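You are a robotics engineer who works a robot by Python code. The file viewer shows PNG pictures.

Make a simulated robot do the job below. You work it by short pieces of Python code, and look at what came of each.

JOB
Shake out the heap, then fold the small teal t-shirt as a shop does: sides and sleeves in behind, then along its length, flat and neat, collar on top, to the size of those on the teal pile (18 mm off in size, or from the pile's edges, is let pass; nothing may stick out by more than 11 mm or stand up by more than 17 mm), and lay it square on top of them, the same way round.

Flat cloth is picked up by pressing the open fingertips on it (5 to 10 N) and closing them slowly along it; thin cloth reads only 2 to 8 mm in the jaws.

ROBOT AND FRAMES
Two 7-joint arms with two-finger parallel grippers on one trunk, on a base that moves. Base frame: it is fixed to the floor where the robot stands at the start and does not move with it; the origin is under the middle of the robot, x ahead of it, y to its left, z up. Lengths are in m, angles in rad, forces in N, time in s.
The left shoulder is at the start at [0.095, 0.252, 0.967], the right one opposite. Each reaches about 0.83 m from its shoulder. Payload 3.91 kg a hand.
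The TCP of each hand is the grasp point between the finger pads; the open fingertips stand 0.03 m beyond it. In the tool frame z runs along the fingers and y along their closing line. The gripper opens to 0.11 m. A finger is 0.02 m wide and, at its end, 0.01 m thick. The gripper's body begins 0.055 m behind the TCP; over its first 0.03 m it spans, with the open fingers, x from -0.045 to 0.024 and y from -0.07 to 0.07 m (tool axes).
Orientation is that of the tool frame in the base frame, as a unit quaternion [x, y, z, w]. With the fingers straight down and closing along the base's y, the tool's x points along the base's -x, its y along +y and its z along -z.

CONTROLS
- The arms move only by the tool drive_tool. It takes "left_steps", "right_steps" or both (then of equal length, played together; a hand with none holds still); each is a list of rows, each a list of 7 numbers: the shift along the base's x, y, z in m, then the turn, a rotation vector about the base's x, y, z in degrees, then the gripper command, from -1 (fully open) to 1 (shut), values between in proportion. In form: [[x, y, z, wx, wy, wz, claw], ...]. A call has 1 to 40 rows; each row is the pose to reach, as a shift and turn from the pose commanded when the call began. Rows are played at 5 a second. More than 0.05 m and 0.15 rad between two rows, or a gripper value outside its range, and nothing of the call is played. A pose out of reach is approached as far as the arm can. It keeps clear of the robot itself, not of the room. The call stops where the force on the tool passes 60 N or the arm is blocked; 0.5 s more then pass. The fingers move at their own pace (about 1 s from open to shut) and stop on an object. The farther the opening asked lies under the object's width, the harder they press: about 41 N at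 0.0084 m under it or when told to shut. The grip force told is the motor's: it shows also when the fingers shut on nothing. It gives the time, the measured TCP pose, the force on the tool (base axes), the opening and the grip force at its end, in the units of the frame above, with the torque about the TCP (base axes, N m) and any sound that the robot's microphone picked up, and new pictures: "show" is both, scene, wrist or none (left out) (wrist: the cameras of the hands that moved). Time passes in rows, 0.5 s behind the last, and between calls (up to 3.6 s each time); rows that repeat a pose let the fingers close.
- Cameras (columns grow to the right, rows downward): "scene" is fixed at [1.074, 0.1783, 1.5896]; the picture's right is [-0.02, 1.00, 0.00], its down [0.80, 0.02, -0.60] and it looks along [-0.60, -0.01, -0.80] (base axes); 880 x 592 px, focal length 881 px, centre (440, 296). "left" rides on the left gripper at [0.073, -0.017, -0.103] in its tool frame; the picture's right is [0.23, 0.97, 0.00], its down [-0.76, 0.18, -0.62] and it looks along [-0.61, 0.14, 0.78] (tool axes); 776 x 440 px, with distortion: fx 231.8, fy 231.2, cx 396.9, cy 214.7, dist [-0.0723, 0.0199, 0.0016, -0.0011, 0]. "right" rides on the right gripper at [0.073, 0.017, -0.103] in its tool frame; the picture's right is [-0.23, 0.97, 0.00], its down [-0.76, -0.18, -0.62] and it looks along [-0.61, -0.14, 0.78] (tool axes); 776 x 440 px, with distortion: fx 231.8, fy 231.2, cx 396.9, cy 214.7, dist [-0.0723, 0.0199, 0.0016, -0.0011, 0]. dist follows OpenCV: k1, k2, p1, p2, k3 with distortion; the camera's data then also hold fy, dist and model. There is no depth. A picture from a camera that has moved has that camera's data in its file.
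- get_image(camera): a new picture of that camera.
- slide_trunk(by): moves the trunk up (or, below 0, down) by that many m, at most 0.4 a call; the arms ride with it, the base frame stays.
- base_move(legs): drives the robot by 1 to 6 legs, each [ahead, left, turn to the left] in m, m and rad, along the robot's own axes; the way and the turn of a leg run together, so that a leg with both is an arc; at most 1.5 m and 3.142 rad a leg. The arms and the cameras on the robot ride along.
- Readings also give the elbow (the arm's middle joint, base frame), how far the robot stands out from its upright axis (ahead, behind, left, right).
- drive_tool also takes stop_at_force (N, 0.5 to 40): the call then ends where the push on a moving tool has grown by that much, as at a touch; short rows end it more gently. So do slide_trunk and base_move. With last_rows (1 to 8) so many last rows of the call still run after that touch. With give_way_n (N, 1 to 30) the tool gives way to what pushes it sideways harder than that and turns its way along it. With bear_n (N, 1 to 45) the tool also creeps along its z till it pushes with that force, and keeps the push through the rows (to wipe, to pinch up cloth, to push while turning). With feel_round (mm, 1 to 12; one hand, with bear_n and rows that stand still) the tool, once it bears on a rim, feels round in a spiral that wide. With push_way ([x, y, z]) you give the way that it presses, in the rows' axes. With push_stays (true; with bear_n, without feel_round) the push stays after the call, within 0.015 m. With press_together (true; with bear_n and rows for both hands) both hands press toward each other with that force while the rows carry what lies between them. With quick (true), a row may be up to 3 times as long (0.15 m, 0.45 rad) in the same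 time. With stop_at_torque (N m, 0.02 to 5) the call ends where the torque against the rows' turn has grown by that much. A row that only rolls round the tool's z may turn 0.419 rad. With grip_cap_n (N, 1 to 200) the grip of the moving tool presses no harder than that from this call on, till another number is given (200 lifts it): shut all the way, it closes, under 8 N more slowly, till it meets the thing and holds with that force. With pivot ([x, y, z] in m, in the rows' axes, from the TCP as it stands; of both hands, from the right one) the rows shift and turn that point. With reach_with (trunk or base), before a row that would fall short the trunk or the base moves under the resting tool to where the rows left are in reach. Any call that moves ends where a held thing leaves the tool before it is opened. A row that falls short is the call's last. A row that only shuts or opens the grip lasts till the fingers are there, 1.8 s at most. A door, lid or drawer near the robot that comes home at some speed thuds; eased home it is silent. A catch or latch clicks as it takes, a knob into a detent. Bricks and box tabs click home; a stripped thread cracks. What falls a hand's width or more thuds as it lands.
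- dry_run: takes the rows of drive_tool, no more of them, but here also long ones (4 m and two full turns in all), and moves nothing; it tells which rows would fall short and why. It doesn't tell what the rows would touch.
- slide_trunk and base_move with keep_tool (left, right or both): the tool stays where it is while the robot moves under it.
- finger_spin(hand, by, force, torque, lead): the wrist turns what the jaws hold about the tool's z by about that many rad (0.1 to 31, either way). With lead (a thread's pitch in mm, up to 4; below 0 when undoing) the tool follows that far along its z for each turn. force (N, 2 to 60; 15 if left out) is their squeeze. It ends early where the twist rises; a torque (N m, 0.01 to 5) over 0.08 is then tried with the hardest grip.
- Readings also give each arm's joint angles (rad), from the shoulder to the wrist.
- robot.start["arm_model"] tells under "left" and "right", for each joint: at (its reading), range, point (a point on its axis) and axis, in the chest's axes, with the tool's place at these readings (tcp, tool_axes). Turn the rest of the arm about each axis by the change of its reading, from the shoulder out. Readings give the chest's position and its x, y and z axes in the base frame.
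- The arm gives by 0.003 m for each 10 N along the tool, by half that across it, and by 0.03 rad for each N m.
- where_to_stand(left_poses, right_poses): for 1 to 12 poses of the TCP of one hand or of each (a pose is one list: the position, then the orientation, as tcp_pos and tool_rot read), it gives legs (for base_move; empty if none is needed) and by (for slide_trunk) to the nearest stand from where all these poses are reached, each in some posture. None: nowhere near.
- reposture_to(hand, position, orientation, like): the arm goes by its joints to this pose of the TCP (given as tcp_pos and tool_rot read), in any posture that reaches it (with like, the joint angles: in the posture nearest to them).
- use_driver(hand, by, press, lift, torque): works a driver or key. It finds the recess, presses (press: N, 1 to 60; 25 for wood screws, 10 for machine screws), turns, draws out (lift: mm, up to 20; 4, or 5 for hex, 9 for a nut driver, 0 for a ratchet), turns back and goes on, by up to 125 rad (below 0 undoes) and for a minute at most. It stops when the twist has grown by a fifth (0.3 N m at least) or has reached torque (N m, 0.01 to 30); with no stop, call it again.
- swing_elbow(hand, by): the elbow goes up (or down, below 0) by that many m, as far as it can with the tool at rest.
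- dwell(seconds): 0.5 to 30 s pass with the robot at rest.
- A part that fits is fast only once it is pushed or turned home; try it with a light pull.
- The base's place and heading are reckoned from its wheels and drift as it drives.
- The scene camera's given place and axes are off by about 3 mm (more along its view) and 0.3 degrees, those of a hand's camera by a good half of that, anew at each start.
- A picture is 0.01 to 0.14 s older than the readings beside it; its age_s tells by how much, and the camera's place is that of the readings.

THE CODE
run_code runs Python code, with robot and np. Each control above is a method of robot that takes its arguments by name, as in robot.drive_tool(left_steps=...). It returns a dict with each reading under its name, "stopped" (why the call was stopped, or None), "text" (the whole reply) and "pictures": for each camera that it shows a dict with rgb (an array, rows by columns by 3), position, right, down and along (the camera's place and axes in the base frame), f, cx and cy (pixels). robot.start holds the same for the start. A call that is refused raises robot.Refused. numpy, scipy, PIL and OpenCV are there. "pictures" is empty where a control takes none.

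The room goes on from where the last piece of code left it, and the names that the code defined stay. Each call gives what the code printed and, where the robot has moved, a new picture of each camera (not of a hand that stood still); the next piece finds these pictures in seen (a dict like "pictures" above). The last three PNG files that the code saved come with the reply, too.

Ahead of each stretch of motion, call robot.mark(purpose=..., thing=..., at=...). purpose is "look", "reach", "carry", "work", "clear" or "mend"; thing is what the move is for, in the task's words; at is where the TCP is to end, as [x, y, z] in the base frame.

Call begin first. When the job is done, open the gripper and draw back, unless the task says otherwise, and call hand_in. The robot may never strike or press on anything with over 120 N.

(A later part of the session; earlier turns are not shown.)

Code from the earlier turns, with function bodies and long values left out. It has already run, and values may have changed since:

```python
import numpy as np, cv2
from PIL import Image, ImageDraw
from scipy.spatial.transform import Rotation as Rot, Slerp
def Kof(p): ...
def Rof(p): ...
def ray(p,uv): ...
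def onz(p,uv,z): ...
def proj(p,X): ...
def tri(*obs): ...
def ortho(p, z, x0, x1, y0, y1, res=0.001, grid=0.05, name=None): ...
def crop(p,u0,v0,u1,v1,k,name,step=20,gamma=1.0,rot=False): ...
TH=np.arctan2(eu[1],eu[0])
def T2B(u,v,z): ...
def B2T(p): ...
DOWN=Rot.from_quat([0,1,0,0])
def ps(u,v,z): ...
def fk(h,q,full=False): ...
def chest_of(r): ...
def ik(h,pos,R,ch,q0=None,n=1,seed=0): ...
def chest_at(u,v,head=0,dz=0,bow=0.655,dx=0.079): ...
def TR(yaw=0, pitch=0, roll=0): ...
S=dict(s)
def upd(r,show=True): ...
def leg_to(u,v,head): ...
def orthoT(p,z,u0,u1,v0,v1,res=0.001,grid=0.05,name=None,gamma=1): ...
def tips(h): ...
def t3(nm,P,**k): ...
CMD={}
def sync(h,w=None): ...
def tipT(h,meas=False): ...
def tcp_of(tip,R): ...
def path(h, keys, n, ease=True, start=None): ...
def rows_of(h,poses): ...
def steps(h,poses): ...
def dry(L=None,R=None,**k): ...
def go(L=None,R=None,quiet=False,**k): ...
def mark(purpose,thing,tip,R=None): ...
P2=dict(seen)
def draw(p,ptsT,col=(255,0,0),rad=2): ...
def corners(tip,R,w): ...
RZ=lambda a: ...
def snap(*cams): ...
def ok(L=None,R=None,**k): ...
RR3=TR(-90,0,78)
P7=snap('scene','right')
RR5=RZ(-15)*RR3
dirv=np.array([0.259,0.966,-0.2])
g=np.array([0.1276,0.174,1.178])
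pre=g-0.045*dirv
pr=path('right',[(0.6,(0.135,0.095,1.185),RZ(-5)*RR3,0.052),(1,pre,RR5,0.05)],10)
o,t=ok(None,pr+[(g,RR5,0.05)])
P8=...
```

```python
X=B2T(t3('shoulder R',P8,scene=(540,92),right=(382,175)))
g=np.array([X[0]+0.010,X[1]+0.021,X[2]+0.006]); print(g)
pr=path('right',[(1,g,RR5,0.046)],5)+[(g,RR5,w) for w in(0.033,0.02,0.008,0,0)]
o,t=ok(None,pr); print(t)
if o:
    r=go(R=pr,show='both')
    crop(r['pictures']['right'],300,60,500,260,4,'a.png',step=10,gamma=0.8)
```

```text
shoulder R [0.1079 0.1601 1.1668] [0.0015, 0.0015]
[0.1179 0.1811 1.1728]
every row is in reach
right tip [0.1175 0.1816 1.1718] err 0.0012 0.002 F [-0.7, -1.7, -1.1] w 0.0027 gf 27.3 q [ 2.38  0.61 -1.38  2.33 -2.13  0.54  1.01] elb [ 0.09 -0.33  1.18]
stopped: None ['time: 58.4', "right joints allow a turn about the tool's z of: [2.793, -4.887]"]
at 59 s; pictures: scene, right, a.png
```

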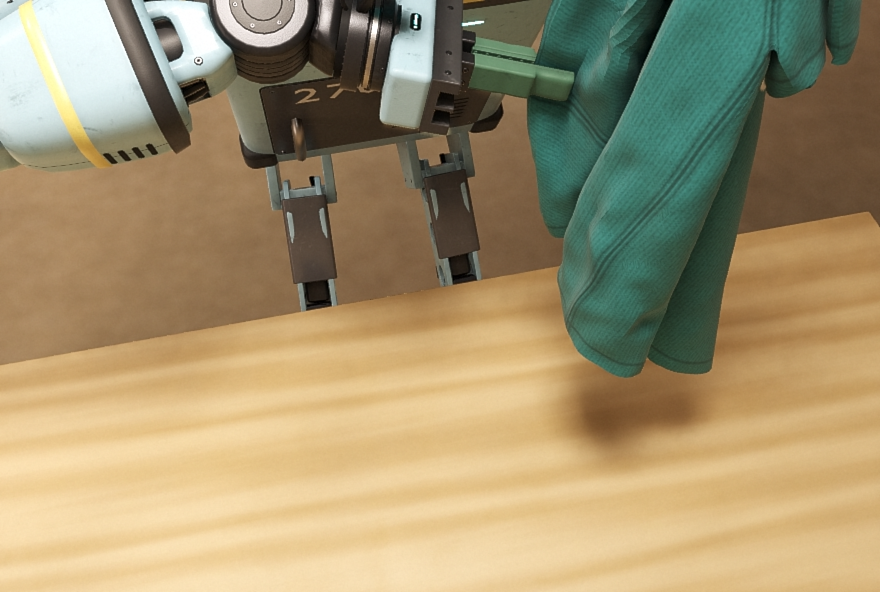

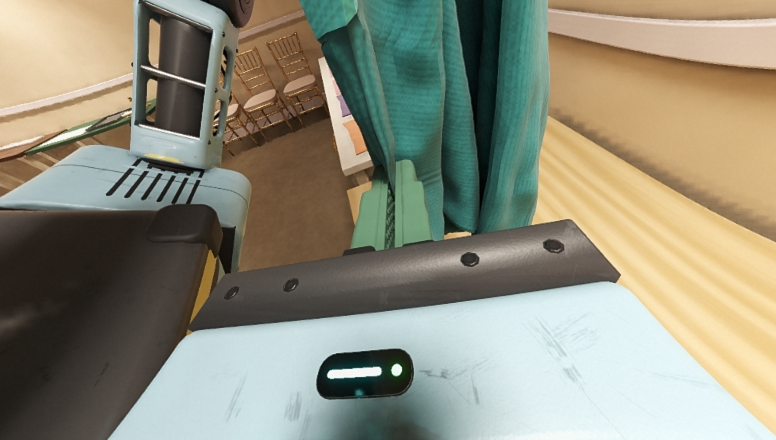

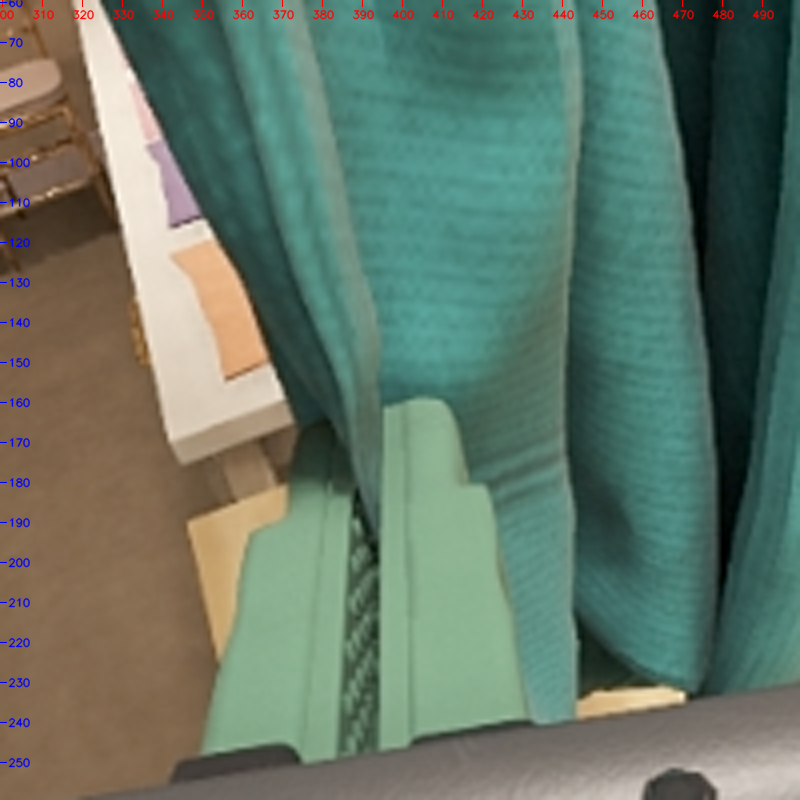

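```python
def slerp_to(h,poses,R1):
    n=len(poses); x=np.arange(1,n+1)/n; x=0.45*x+0.55*(0.5-0.5*np.cos(np.pi*x))
    rr=Slerp([0,1],Rot.concatenate([CMD[h][1],R1]))(np.clip(x,0,1))
    return [(p,rr[i],w) for i,(p,R,w) in enumerate(poses)]
for uu,vv in[(0.24,0.26),(0.24,0.29),(0.22,0.30),(0.22,0.33)]:
    RLs=TR(-90,35,-10); RRs=TR(-90,35,10)
    pl=path('left',[(1,(uu,vv,1.33),RLs,None)],16)
    pr=slerp_to('right',path('right',[(0.5,((uu+.118)/2,vv-0.20,1.225),None,None),(1,(uu,vv-0.228,1.33),None,None)],16),RRs)
    o,t=ok(pl,pr); print(uu,vv,t[:200]); 
    if o: break
print([round(float(np.linalg.norm(a[0]-b[0])),3) for a,b in zip(pl,pr)])
if o:
    mark('work','shake out the teal t-shirt: spread it by the shoulders',pr[-1][0],RRs)
    r=go(L=pl,R=pr)
```

```text
0.24 0.26 every row is in reach
[0.228, 0.228, 0.227, 0.228, 0.23, 0.231, 0.233, 0.232, 0.23, 0.228, 0.227, 0.226, 0.226, 0.227, 0.227, 0.228]
left tip [0.2402 0.2601 1.3305] err 0.0005 0.002 F [-0.2, -0.5, -0.1] w 0.0034 gf 28.8 q [-0.02  2.54  1.45  1.47  1.98 -1.61 -0.6 ] elb [-0.03  0.5   1.34]
right tip [0.2395 0.0315 1.3291] err 0.0012 0.005 F [0.4, -0.5, -0.3] w 0.0027 gf 27.3 q [ 2.76  0.27 -1.1   1.35 -1.58  1.92 -0.36] elb [ 0.07 -0.23  1.3 ]
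stopped: None ['time: 63.2', "left joints allow a turn about the tool's z of: [2.443, -3.665]", "right joints allow a turn about the tool's z of: [3.316, -2.618]"]
at 63 s; pictures: scene, right, left
```

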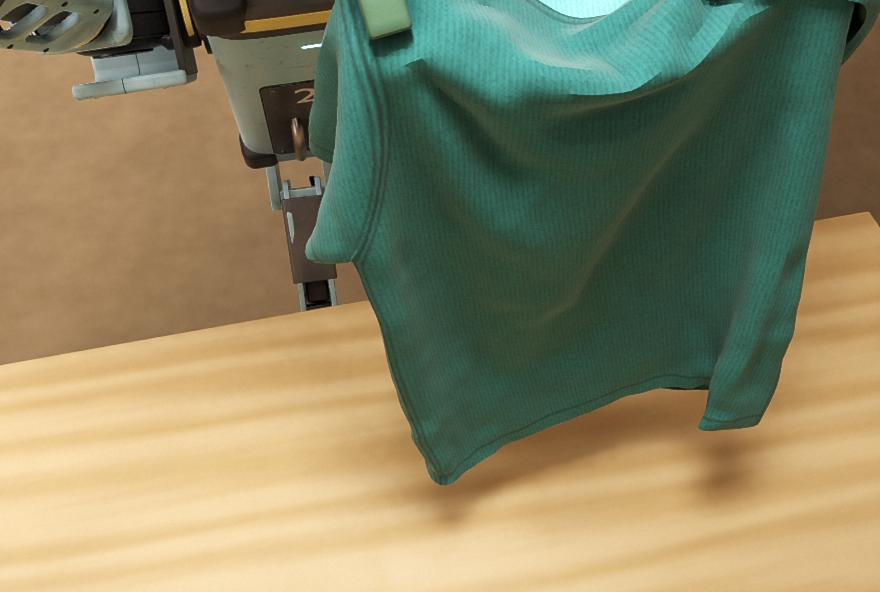

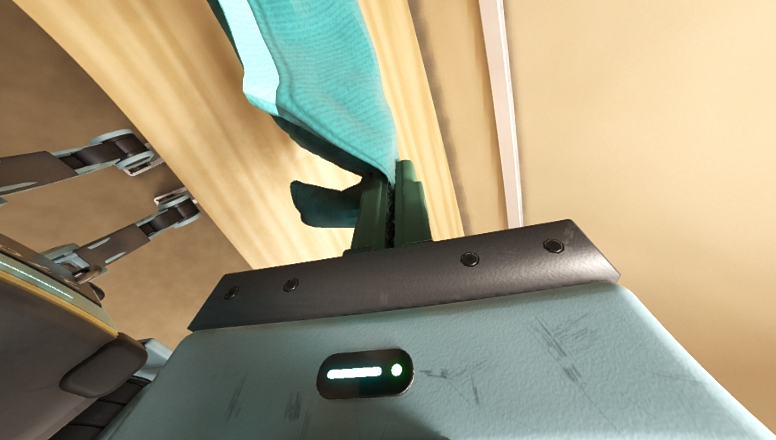

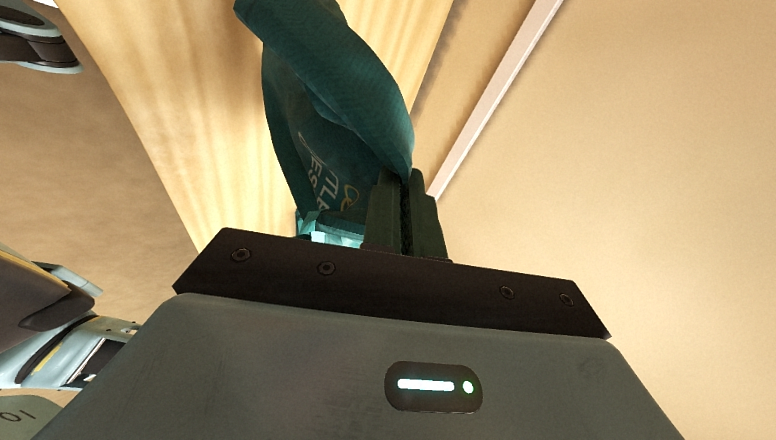

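```python
pl=path('left',[(1,(0.24,0.28,1.33),None,None)],5,ease=False)
pr=path('right',[(1,(0.24,0.012,1.33),None,None)],5,ease=False)
mark('work','shake out the teal t-shirt: draw the shoulders taut',pr[-1][0],RRs)
r=go(L=pl,R=pr,stop_at_force=1.5)
print(np.linalg.norm(tipT('left',True)-tipT('right',True)))
```

```text
left tip [0.2403 0.2802 1.3306] err 0.0007 0.004 F [0.5, -1.0, -0.1] w 0.0034 gf 29.0 q [-0.02  2.5   1.44  1.48  1.98 -1.61 -0.63] elb [-0.04  0.52  1.33]
right tip [0.2392 0.0124 1.3293] err 0.0012 0.006 F [0.5, 0.3, -0.4] w 0.0027 gf 27.2 q [ 2.74  0.32 -1.09  1.39 -1.57  1.93 -0.37] elb [ 0.07 -0.24  1.3 ]
stopped: None ['time: 64.8', "left joints allow a turn about the tool's z of: [2.443, -3.665]", "right joints allow a turn about the tool's z of: [3.316, -2.618]"]
0.26775581673058513
at 65 s; pictures: scene, right, left
```

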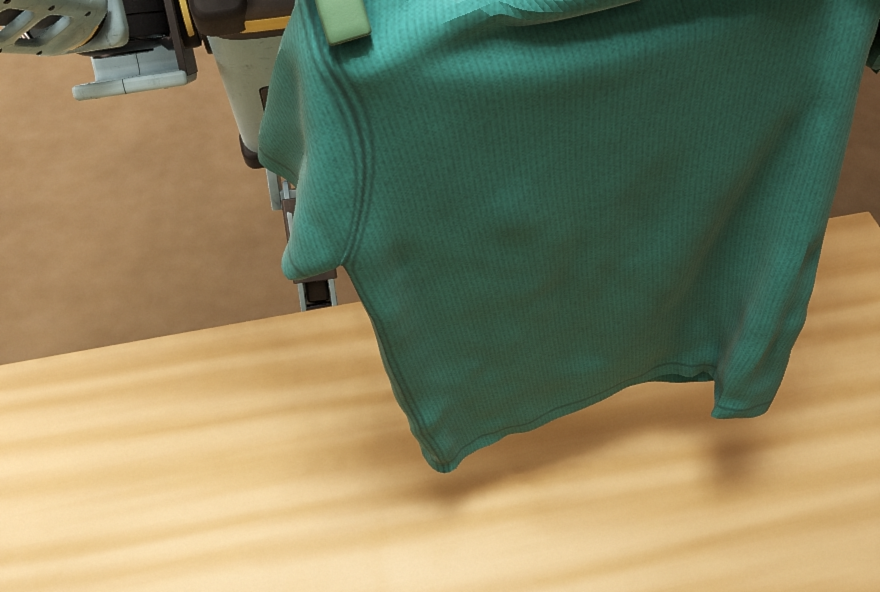

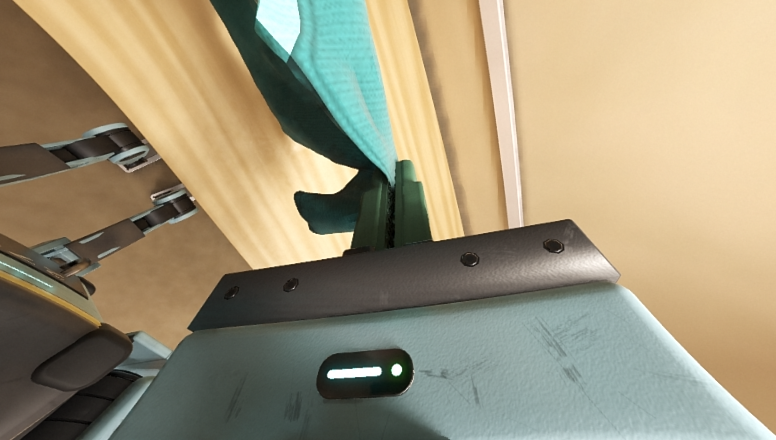

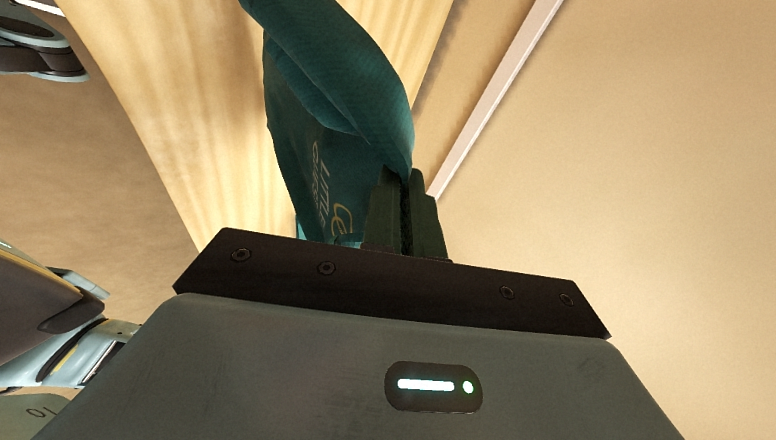

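```python
seq=[(0.0,0.045),(0.035,-0.035),(-0.01,0.045),(0.035,-0.035),(0.01,0.0),(0.01,0.0)]
pl=[(np.array([0.24+a,0.283,1.33+b]),RLs,0) for a,b in seq]
pr=[(np.array([0.24+a,0.009,1.33+b]),RRs,0) for a,b in seq]
o,t=ok(pl,pr);print(t)
if o:
    mark('work','shake out the teal t-shirt',pr[-1][0],RRs)
    r=go(L=pl,R=pr,quick=True)
```

```text
left hand would fall short: row 1 (row 1: joint 2 at its end (1 is at the shoulder); short by 0.009 m and 0.0 rad; another posture of the arm reaches the last pose; with reach_with the robot looks for a place from which the rows are in reach)
at 66 s; pictures: scene
```

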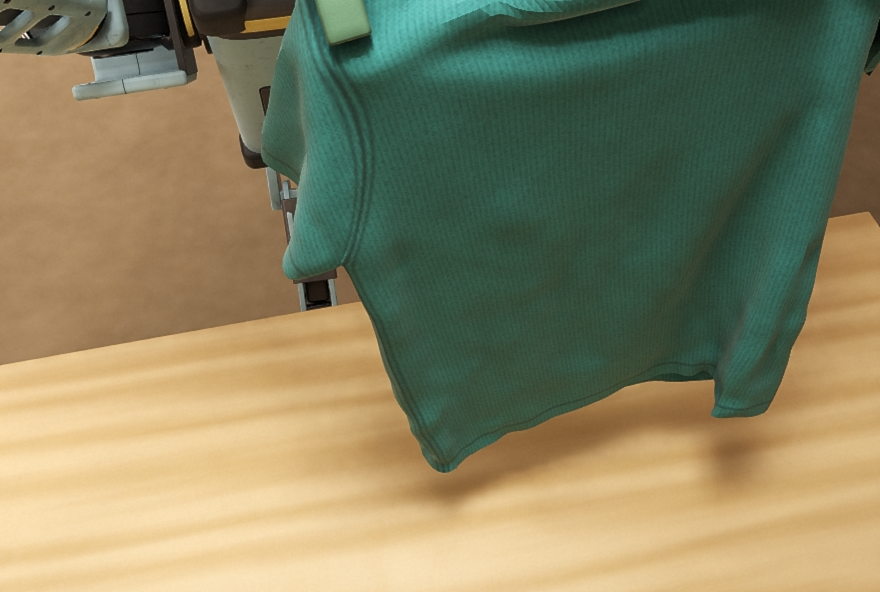

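```python
seq=[(-0.03,0.035),(0.025,-0.04),(-0.035,0.035),(0.025,-0.04),(0.0,-0.01),(0.0,-0.01)]
pl=[(np.array([0.24+a,0.283,1.33+b]),RLs,0) for a,b in seq]
pr=[(np.array([0.24+a,0.009,1.33+b]),RRs,0) for a,b in seq]
o,t=ok(pl,pr);print(t)
if o:
    mark('work','shake out the teal t-shirt',pr[-1][0],RRs)
    r=go(L=pl,R=pr,quick=True)
```

```text
every row is in reach
left tip [0.2403 0.2827 1.3201] err 0.0005 0.004 F [0.3, -1.5, -0.2] w 0.0034 gf 28.6 q [-0.02  2.48  1.43  1.52  1.98 -1.6  -0.61] elb [-0.04  0.52  1.33]
right tip [0.24   0.0089 1.3199] err 0.0003 0.006 F [0.4, 0.3, 0.1] w 0.0027 gf 27.8 q [ 2.73  0.34 -1.09  1.43 -1.57  1.92 -0.36] elb [ 0.07 -0.25  1.29]
stopped: None ['time: 67.7', "left joints allow a turn about the tool's z of: [2.443, -3.665]", "right joints allow a turn about the tool's z of: [3.316, -2.618]"]
at 68 s; pictures: scene, right, left
```

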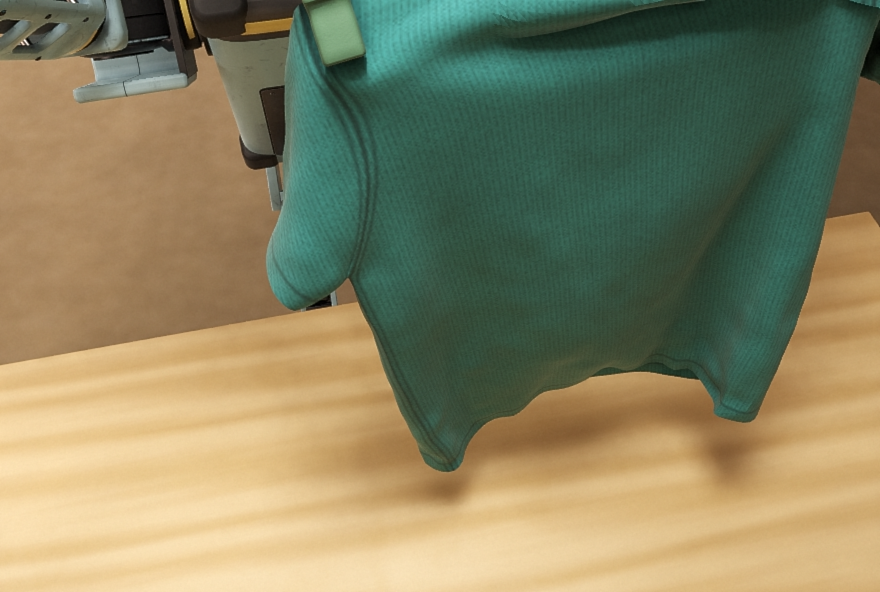

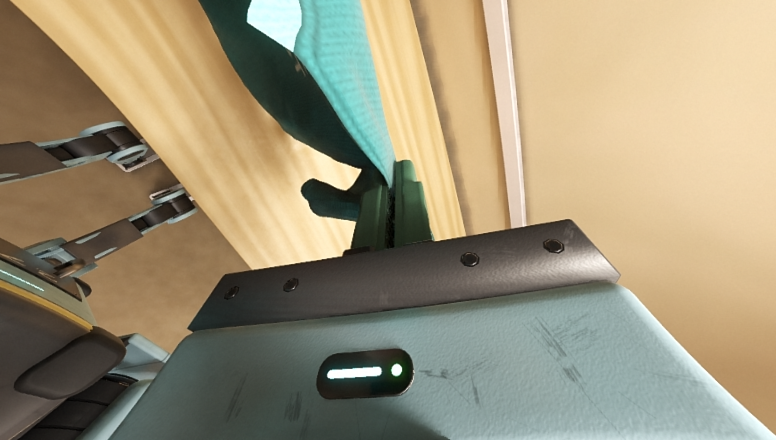

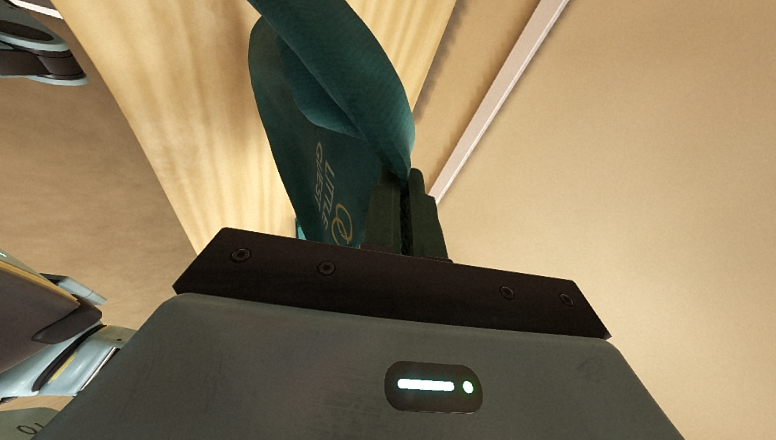

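```python
t3('handle top',P2,scene=(296,120),right=(42,216))
t3('handle bot',P2,scene=(300,160),right=(118,186))
t3('torso corner',P2,scene=(258,168),right=(160,197))
t3('thigh end',P2,scene=(317,281),right=(172,145))
P9=snap()
crop(P9['right'],0,90,260,330,4,'a.png',step=20,gamma=0.8)
print(S['stands out'],S['chest position'],S['trunk travel left (down, up)'])
for z in(0.85,0.87,0.89): print(z,B2T(onz(P9['scene'],[(443,470),(765,415),(560,400)],z)))
```

```text
handle top [-0.1974 -0.0111  0.9101] [0.0055, 0.0055]
handle bot [-0.2239 -0.0167  0.8222] [0.0031, 0.0031]
torso corner [-0.2785 -0.0741  0.7672] [0.0013, 0.0013]
thigh end [-0.0565 -0.0004  0.7969] [0.0252, 0.0252]
[0.51, 0.3, 0.5, 0.42] [0.2783, 0.0955, 1.1016] [-0.356, 0.158]
0.85 [[0.2378 0.0582 0.85  ]
 [0.2487 0.3711 0.85  ]
 [0.1903 0.1848 0.85  ]]
0.87 [[0.2473 0.0561 0.87  ]
 [0.2579 0.3605 0.87  ]
 [0.2011 0.1792 0.87  ]]
0.89 [[0.2568 0.0539 0.89  ]
 [0.2671 0.3498 0.89  ]
 [0.2119 0.1736 0.89  ]]
at 70 s; pictures: a.png
```

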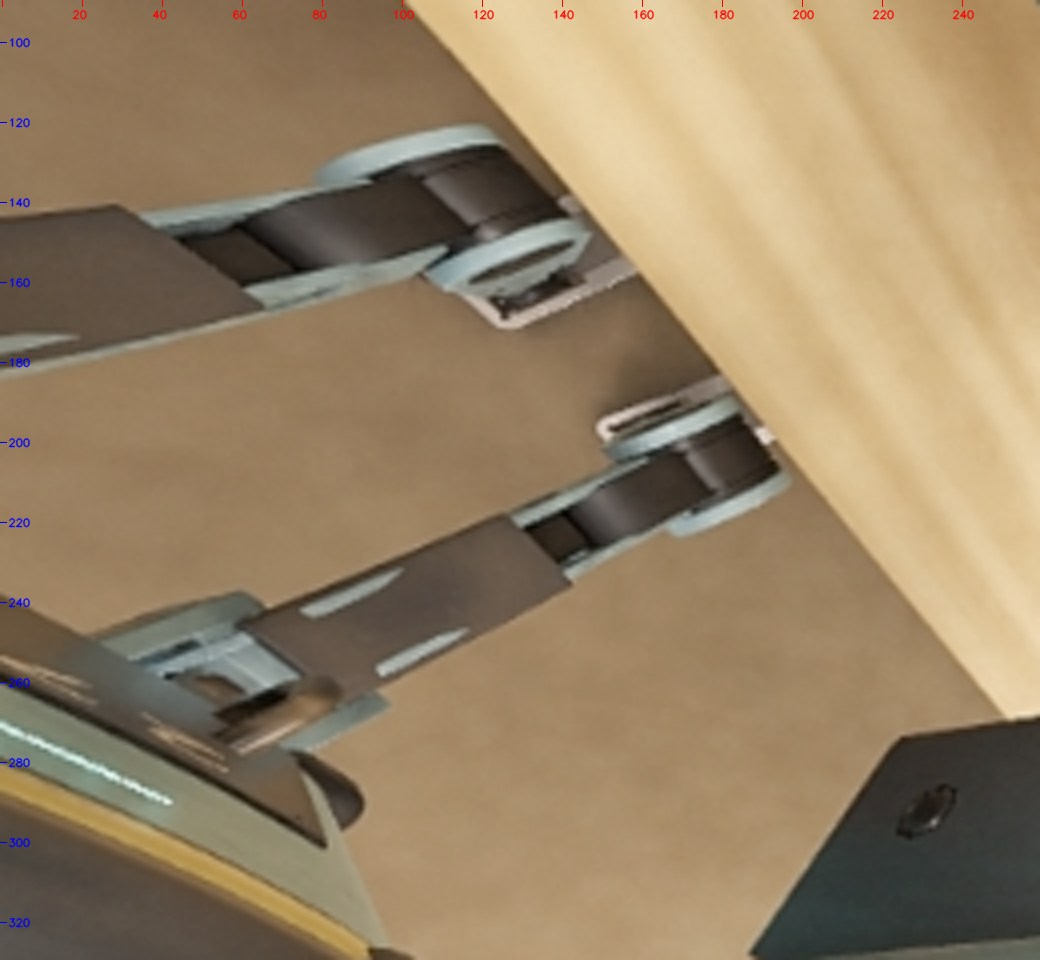

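```python
print(B2T(np.r_[S['robot x, y, heading'][:2],0]))
def bmove(legs,**k):
    r=upd(robot.base_move(legs=legs,**k),show=False)
    for h in('left','right'): sync(h); print(h,tipT(h,True),S[h+'_force'],S[h+'_grip_width'])
    x,y,hd=S['robot x, y, heading']; print('base',B2T([x,y,0]),np.degrees(hd-TH),'stopped',r.get('stopped'))
    return r
mark('carry','the teal t-shirt, to lay it flat on the table',(0.36,0.06,1.32),RRs)
r=bmove([leg_to(-0.135,0.135,0)])
```

```text
[-0.2579  0.0862  0.    ]
left [0.3629 0.3308 1.3204] [0.6, -1.4, -0.1] 0.0034
right [0.3618 0.0571 1.3197] [0.3, 0.4, -0.7] 0.0027
base [-0.1344  0.1364  0.    ] 0.09653521657327432 stopped None
at 72 s; pictures: scene, right, left
```

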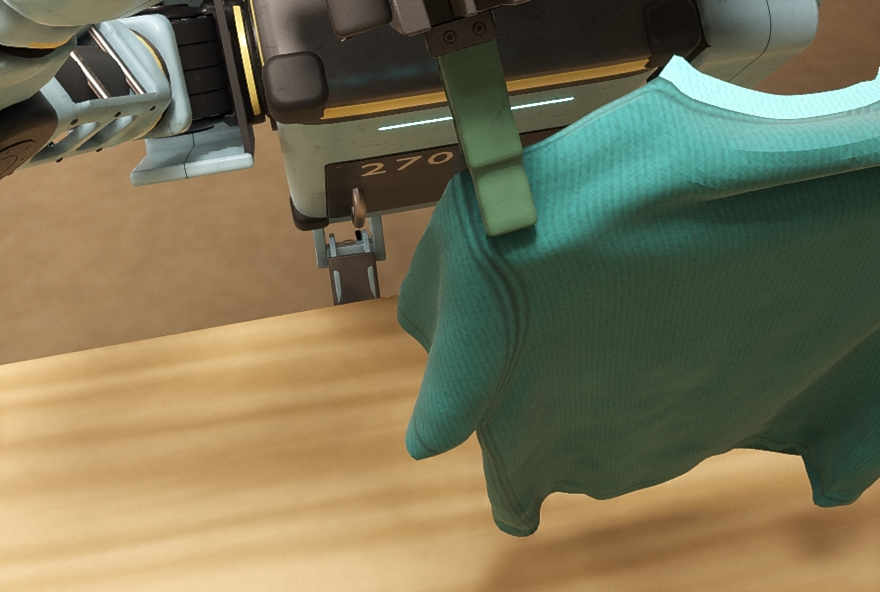

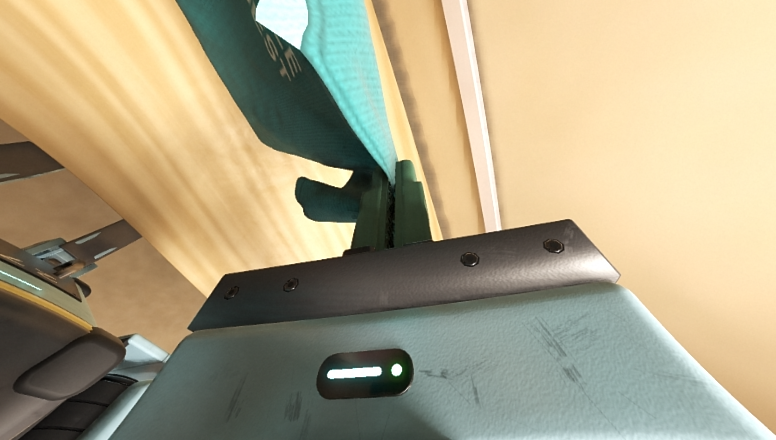

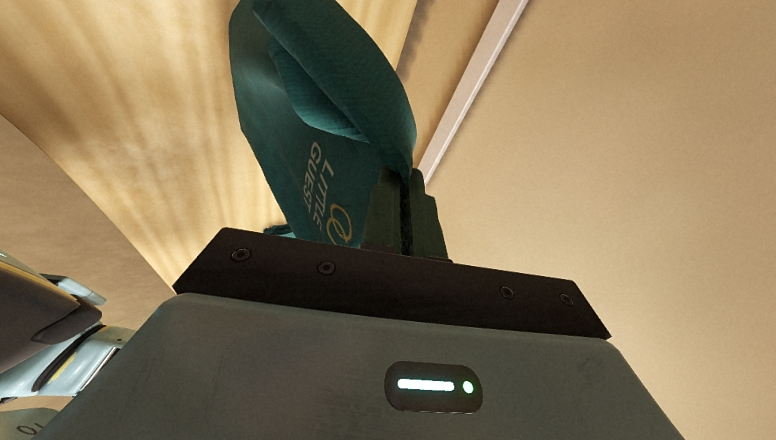

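```python
VL,VR=0.335,0.061
def pair(keys,n,vl=None,vr=None,ease=True,roll=10):
    vl=VL if vl is None else vl; vr=VR if vr is None else vr
    L=path('left',[(t,(u,vl,z),TR(-90,p,-roll),None) for t,u,z,p in keys],n,ease)
    R=path('right',[(t,(u,vr,z),TR(-90,p,roll),None) for t,u,z,p in keys],n,ease)
    return L,R
for uf,pf in[(0.64,70),(0.62,70),(0.62,80),(0.60,70),(0.58,70)]:
    keys=[(0.42,uf,1.29,pf),(0.5,uf-0.015,1.262,pf),(0.75,0.47,1.12,55),(1,0.33,1.0,45)]
    pl,pr=pair(keys,32)
    o,t=ok(pl,pr); print(uf,pf,t[:260])
    if o: break
print(steps('left',pl))
```

```text
0.64 70 left hand would fall short: row 5, 6, 7, 8, 9, 10, 11, 12, 13, 14, 15, 16, 32 (row 5: joint 2 at its end (1 is at the shoulder); short by 0.026 m and 0.035 rad; the last pose is in reach with the trunk moved by -0.05 m; with reach_with the robot looks for a pl
0.62 70 left hand would fall short: row 5, 6, 7, 8, 9, 10, 11, 12, 13, 14, 15, 32 (row 5: joint 2 at its end (1 is at the shoulder); short by 0.012 m and 0.017 rad; the last pose is in reach with the trunk moved by -0.05 m; with reach_with the robot looks for a place 
0.62 80 left hand would fall short: row 6, 7, 8, 9, 10, 11, 12, 13, 32 (row 6: joint 2 at its end (1 is at the shoulder); short by 0.012 m and 0.017 rad; the last pose is in reach with the trunk moved by -0.05 m; with reach_with the robot looks for a place from which 
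0.6 70 left hand would fall short: row 6, 7, 8, 9, 10, 11, 12, 13, 32 (row 6: joint 2 at its end (1 is at the shoulder); short by 0.021 m and 0.035 rad; the last pose is in reach with the trunk moved by -0.05 m; with reach_with the robot looks for a place from which 
0.58 70 left hand would fall short: row 7, 8, 9, 10, 11, 32 (row 7: joint 2 at its end (1 is at the shoulder); short by 0.017 m and 0.035 rad; the last pose is in reach with the trunk moved by -0.05 m; with reach_with the robot looks for a place from which the rows ar
(np.float64(0.028161844980085622), 0.05845729877689927)
at 76 s; pictures: scene
```

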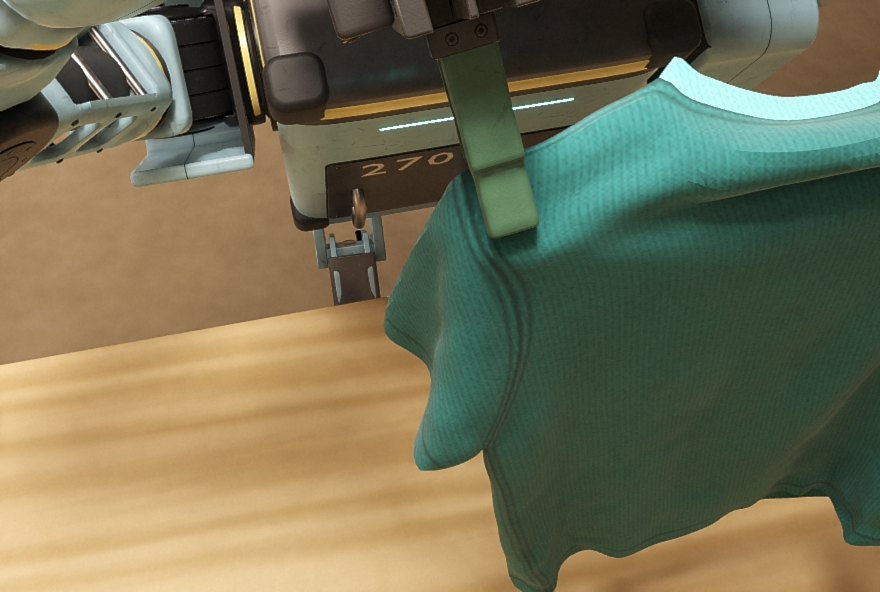

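```python
found=None
for dv in(0.03,0.05,0.07):
  for uf,pf,roll in[(0.62,85,14),(0.60,80,14),(0.58,80,14)]:
    keys=[(0.2,0.47,1.305,65),(0.42,uf,1.285,pf),(0.5,uf-0.015,1.258,pf),(0.75,0.48,1.12,58),(1,0.36,1.0,42)]
    pl,pr=pair(keys,32,VL+dv,VR+dv,roll=roll)
    o,t=ok(pl,pr); print(dv,uf,pf,t[:170])
    if o: found=(dv,uf,pf,roll); break
  if found: break
print(found)
```

```text
0.03 0.62 85 every row is in reach
(0.03, 0.62, 85, 14)
at 77 s; pictures: scene
```

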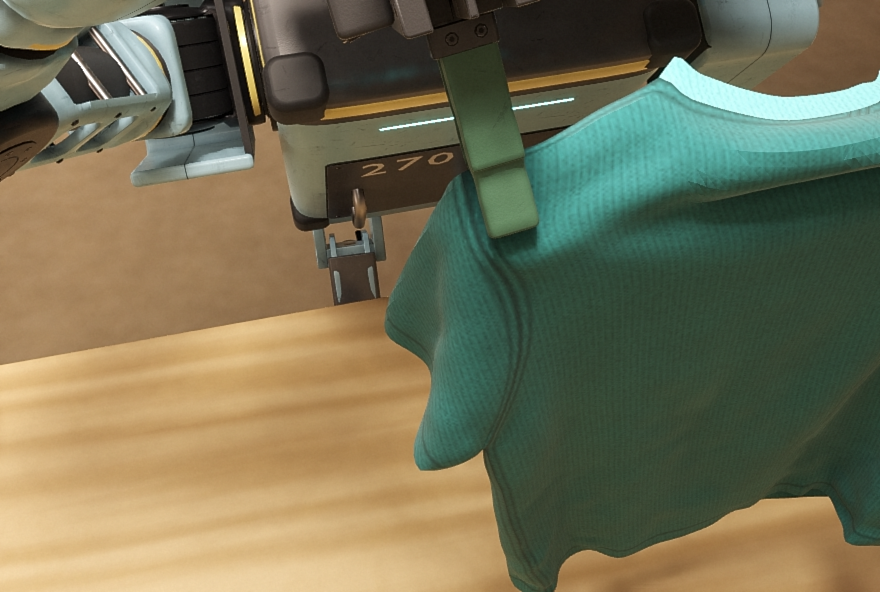

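```python
def TR2(yaw=0,pitch=0,roll=0):
    return Rot.from_euler('z',TH)*Rot.from_euler('y',-pitch,degrees=True)*Rot.from_euler('x',roll,degrees=True)*Rot.from_euler('z',yaw,degrees=True)*DOWN
def pair(keys,n,vl=None,vr=None,ease=True,roll=10):
    vl=VL if vl is None else vl; vr=VR if vr is None else vr
    L=path('left',[(t,(u,vl,z),TR2(-90,p,-roll),None) for t,u,z,p in keys],n,ease)
    R=path('right',[(t,(u,vr,z),TR2(-90,p,roll),None) for t,u,z,p in keys],n,ease)
    return L,R
found=None
for dv in(0.01,0.03):
  for uf,pf,roll in[(0.63,80,14),(0.61,80,14)]:
    keys=[(0.2,0.47,1.305,62),(0.42,uf,1.285,pf),(0.5,uf-0.015,1.258,pf),(0.75,0.48,1.12,58),(1,0.36,1.0,42)]
    pl,pr=pair(keys,30,VL+dv,VR+dv,roll=roll)
    o,t=ok(pl,pr); print(dv,uf,pf,t[:170])
    if o: found=(dv,uf,pf,roll); break
  if found: break
if found:
    VL+=dv;VR+=dv
    mark('work','lay the teal t-shirt flat, face down',pr[-1][0],pr[-1][1])
    r=go(L=pl,R=pr)
```

```text
0.01 0.63 80 every row is in reach
left tip [0.3608 0.3454 0.9997] err 0.0009 0.003 F [0.6, -1.0, 0.1] w 0.0034 gf 27.6 q [-0.45  2.02  1.17  2.4   1.19 -1.03 -0.24] elb [0.08 0.68 1.18]
right tip [0.3606 0.0713 1.    ] err 0.0006 0.004 F [1.2, 0.4, -0.3] w 0.0027 gf 27.1 q [ 2.11  0.62 -1.34  2.3  -2.15  1.53 -0.02] elb [ 0.23 -0.29  1.1 ]
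stopped: None ['time: 83.0', "left joints allow a turn about the tool's z of: [3.316, -3.316]", "right joints allow a turn about the tool's z of: [3.316, -3.316]"]
at 83 s; pictures: scene, right, left
```

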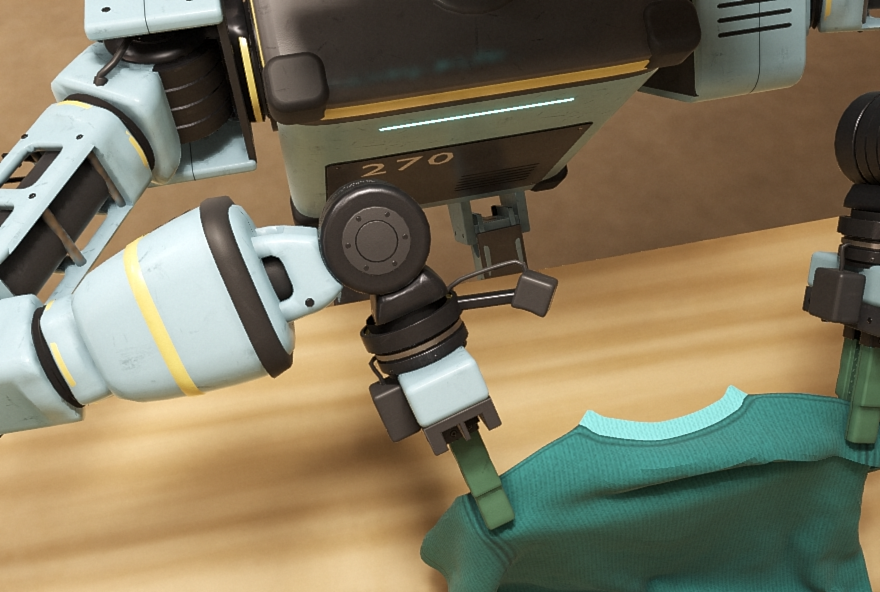

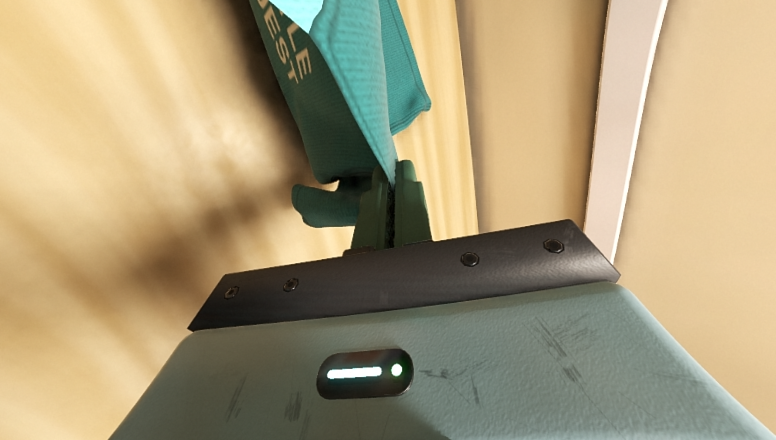

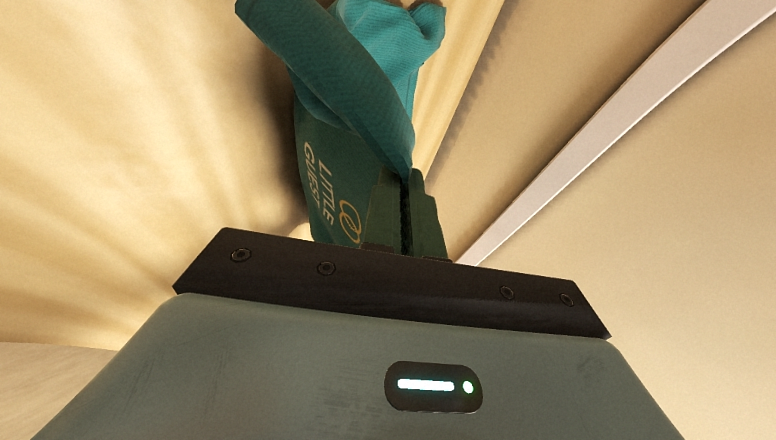

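```python
P10=snap()
print(B2T(onz(P10['right'],[(430,106),(392,135),(399,0)],0.807)))
print(B2T(onz(P10['left'],[(446,8),(440,45),(420,70)],0.812)))
a=orthoT(P10['right'],0.807,0.3,0.72,-0.05,0.5,res=0.001)
b=orthoT(P10['left'],0.807,0.3,0.72,-0.05,0.5,res=0.001)
Image.fromarray(np.hstack([b,a])).save('a.png')
```

```text
[[0.604  0.1084 0.807 ]
 [0.507  0.079  0.807 ]
 [0.5768 0.2667 0.807 ]]
[[0.5816 0.3965 0.812 ]
 [0.5932 0.3518 0.812 ]
 [0.5653 0.3168 0.812 ]]
at 84 s; pictures: a.png
```

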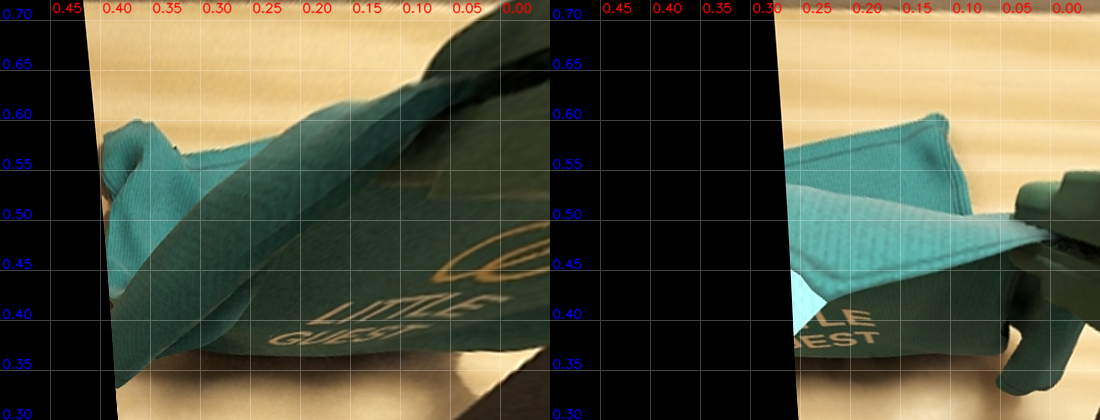

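```python
mark('work','lay the teal t-shirt flat, face down',(0.19,VR,1.0),CMD['right'][1])
r=bmove([[-0.175,0,0]])
P11=snap()
a=orthoT(P11['right'],0.807,0.15,0.72,-0.05,0.5,res=0.001)
b=orthoT(P11['left'],0.807,0.15,0.72,-0.05,0.5,res=0.001)
Image.fromarray(np.hstack([b,a])).save('a.png')
```

```text
left [0.185  0.3439 1.0002] [0.4, -0.9, 0.4] 0.0034
right [0.1842 0.0707 1.    ] [0.1, 0.3, -0.4] 0.0027
base [-0.3117  0.1369  0.    ] 0.03923943706019195 stopped None
at 87 s; pictures: scene, right, left, a.png
```

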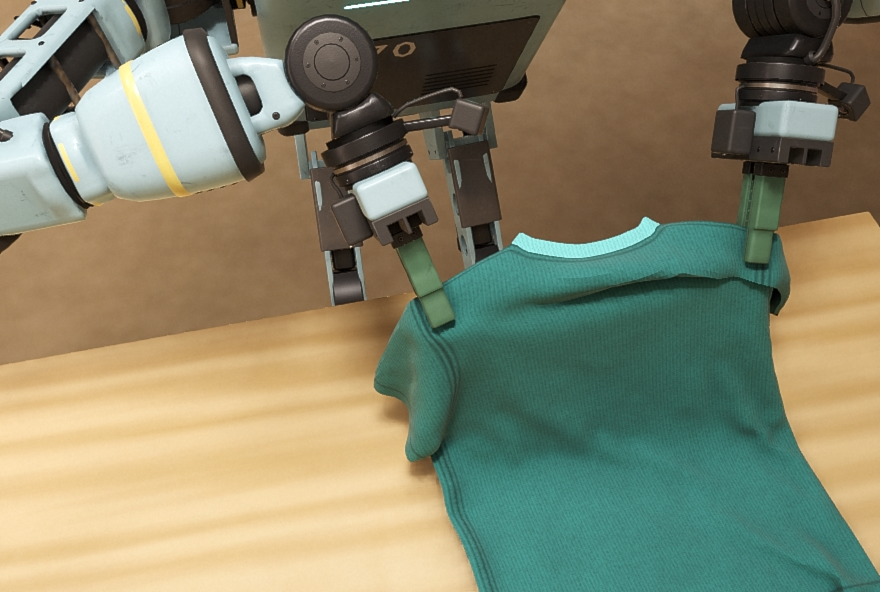

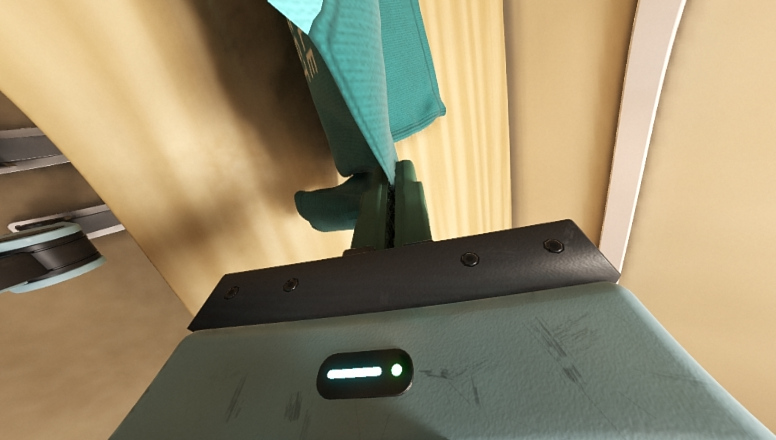

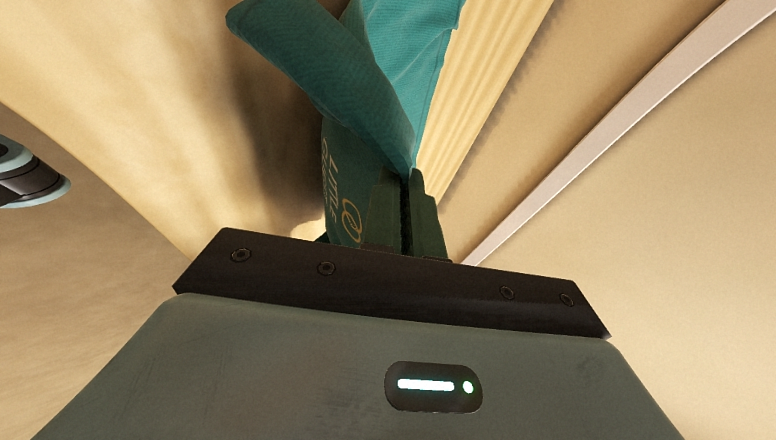

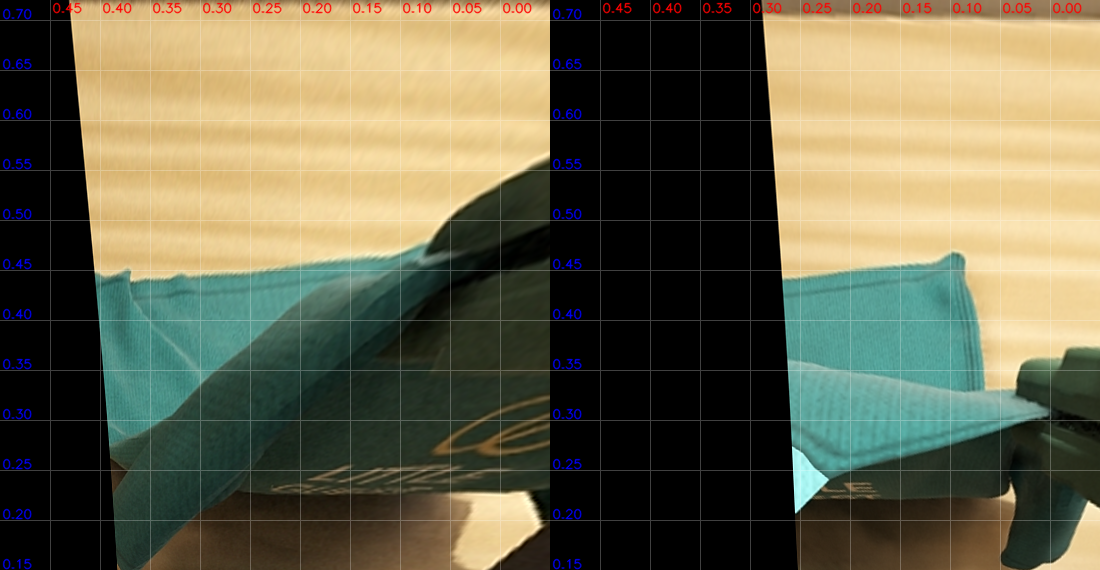

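```python
t3('R sleeve tip',P11,scene=(375,385),right=(296,195))
t3('R sleeve low',P11,scene=(412,460),right=(325,230))
t3('R armpit',P11,scene=(435,457),right=(350,175))
t3('L sleeve',P11,scene=(778,315),left=(228,18))
print('R edge',B2T(onz(P11['scene'],[(447,510),(460,550),(476,590)],0.809)))
print('L edge',B2T(onz(P11['scene'],[(803,460),(840,518),(878,578)],0.809)))
crop(P11['scene'],680,180,880,592,2.5,'a.png',gamma=0.8)
crop(P11['left'],200,0,500,200,3.5,'b.png',gamma=0.7)
```

```text
R sleeve tip [0.1439 0.0321 0.852 ] [0.0203, 0.0203]
R sleeve low [0.1875 0.0113 0.8186] [0.0293, 0.0293]
R armpit [0.2216 0.052  0.8482] [0.0022, 0.0022]
L sleeve [0.1468 0.4046 0.8813] [0.0183, 0.0183]
R edge [[0.259  0.0574 0.809 ]
 [0.2993 0.0604 0.809 ]
 [0.338  0.0659 0.809 ]]
L edge [[0.284  0.4074 0.809 ]
 [0.3464 0.4137 0.809 ]
 [0.4057 0.4195 0.809 ]]
at 87 s; pictures: a.png, b.png
```

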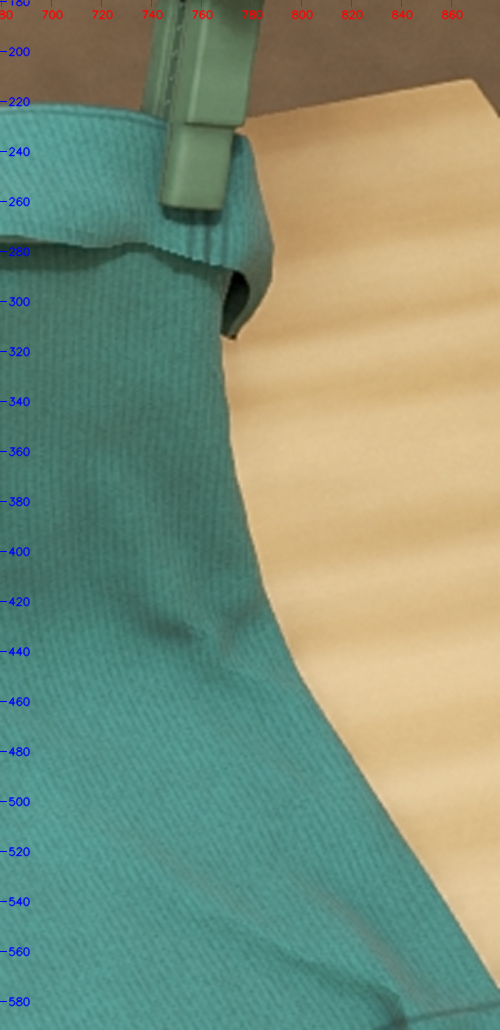

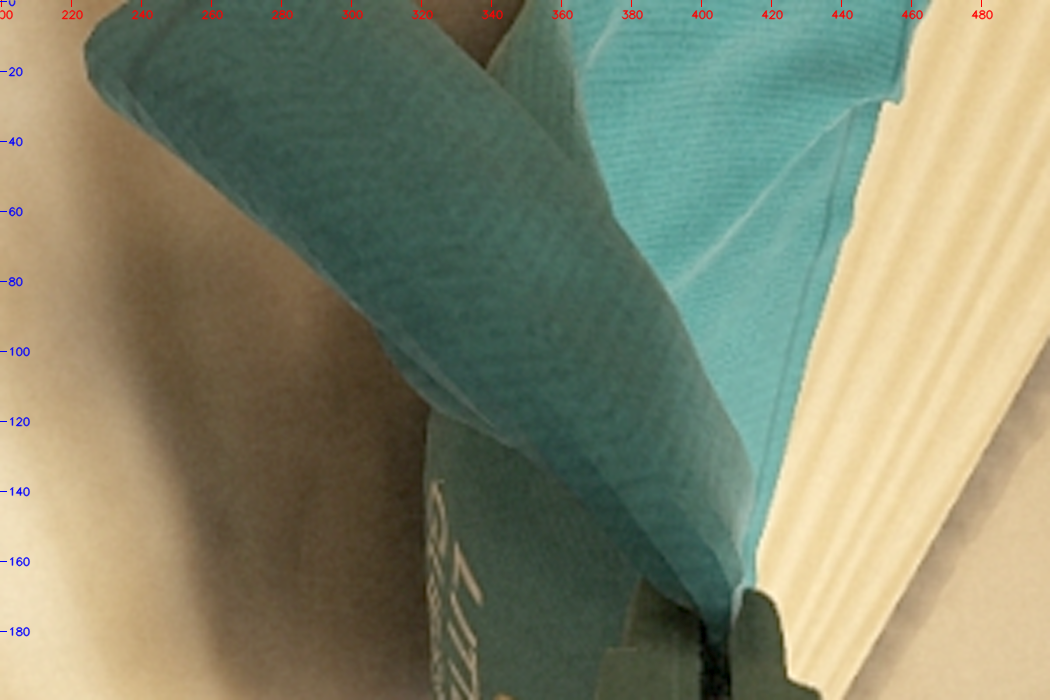

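```python
VL,VR=0.344,0.071
for pe in(30,22,15,8):
    ks=[(0.25,0.128,0.955,42-(42-pe)*.45),(0.5,0.084,0.905,42-(42-pe)*.78),(0.75,0.05,0.858,42-(42-pe)*.95),(1,0.03,0.818,pe)]
    pl=path('left',[(t,(u-0.011*t,VL-0.002*t,z),RZ(4.5*t)*TR2(-90,p,-14),None) for t,u,z,p in ks],15)
    pr=path('right',[(t,(u+0.011*t,VR+0.002*t,z),RZ(4.5*t)*TR2(-90,p,14),None) for t,u,z,p in ks],15)
    o,t=ok(pl,pr); print(pe,t[:250])
    if o: break
if o:
    mark('work','lay the teal t-shirt flat, face down',pr[-1][0],pr[-1][1])
    r=go(L=pl,R=pr)
```

```text
30 left hand would fall short: row 4, 5, 6, 7, 8, 9, 10, 11, 12, 13, 14, 15 (row 4: joint 4 at its end (1 is at the shoulder); short by 0.016 m and 0.017 rad; the last pose is in reach with the trunk moved by 0.1 m; with reach_with the robot looks for a
22 left hand would fall short: row 5, 6, 7, 8, 9, 10, 11, 12, 13, 14, 15 (row 5: joint 4 at its end (1 is at the shoulder); short by 0.02 m and 0.035 rad; the last pose is in reach with the trunk moved by 0.1 m; with reach_with the robot looks for a pla
15 left hand would fall short: row 6, 7, 8, 9, 10, 11, 12, 13, 14, 15 (row 6: joint 4 at its end (1 is at the shoulder); short by 0.017 m and 0.035 rad; the last pose is in reach with the trunk moved by 0.1 m; with reach_with the robot looks for a place
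8 left hand would fall short: row 9, 10, 11, 12, 13, 14, 15 (row 9: joint 4 at its end (1 is at the shoulder); short by 0.021 m and 0.035 rad; the last pose is in reach with the trunk moved by 0.05 m; with reach_with the robot looks for a place from wh
at 88 s; pictures: scene
```

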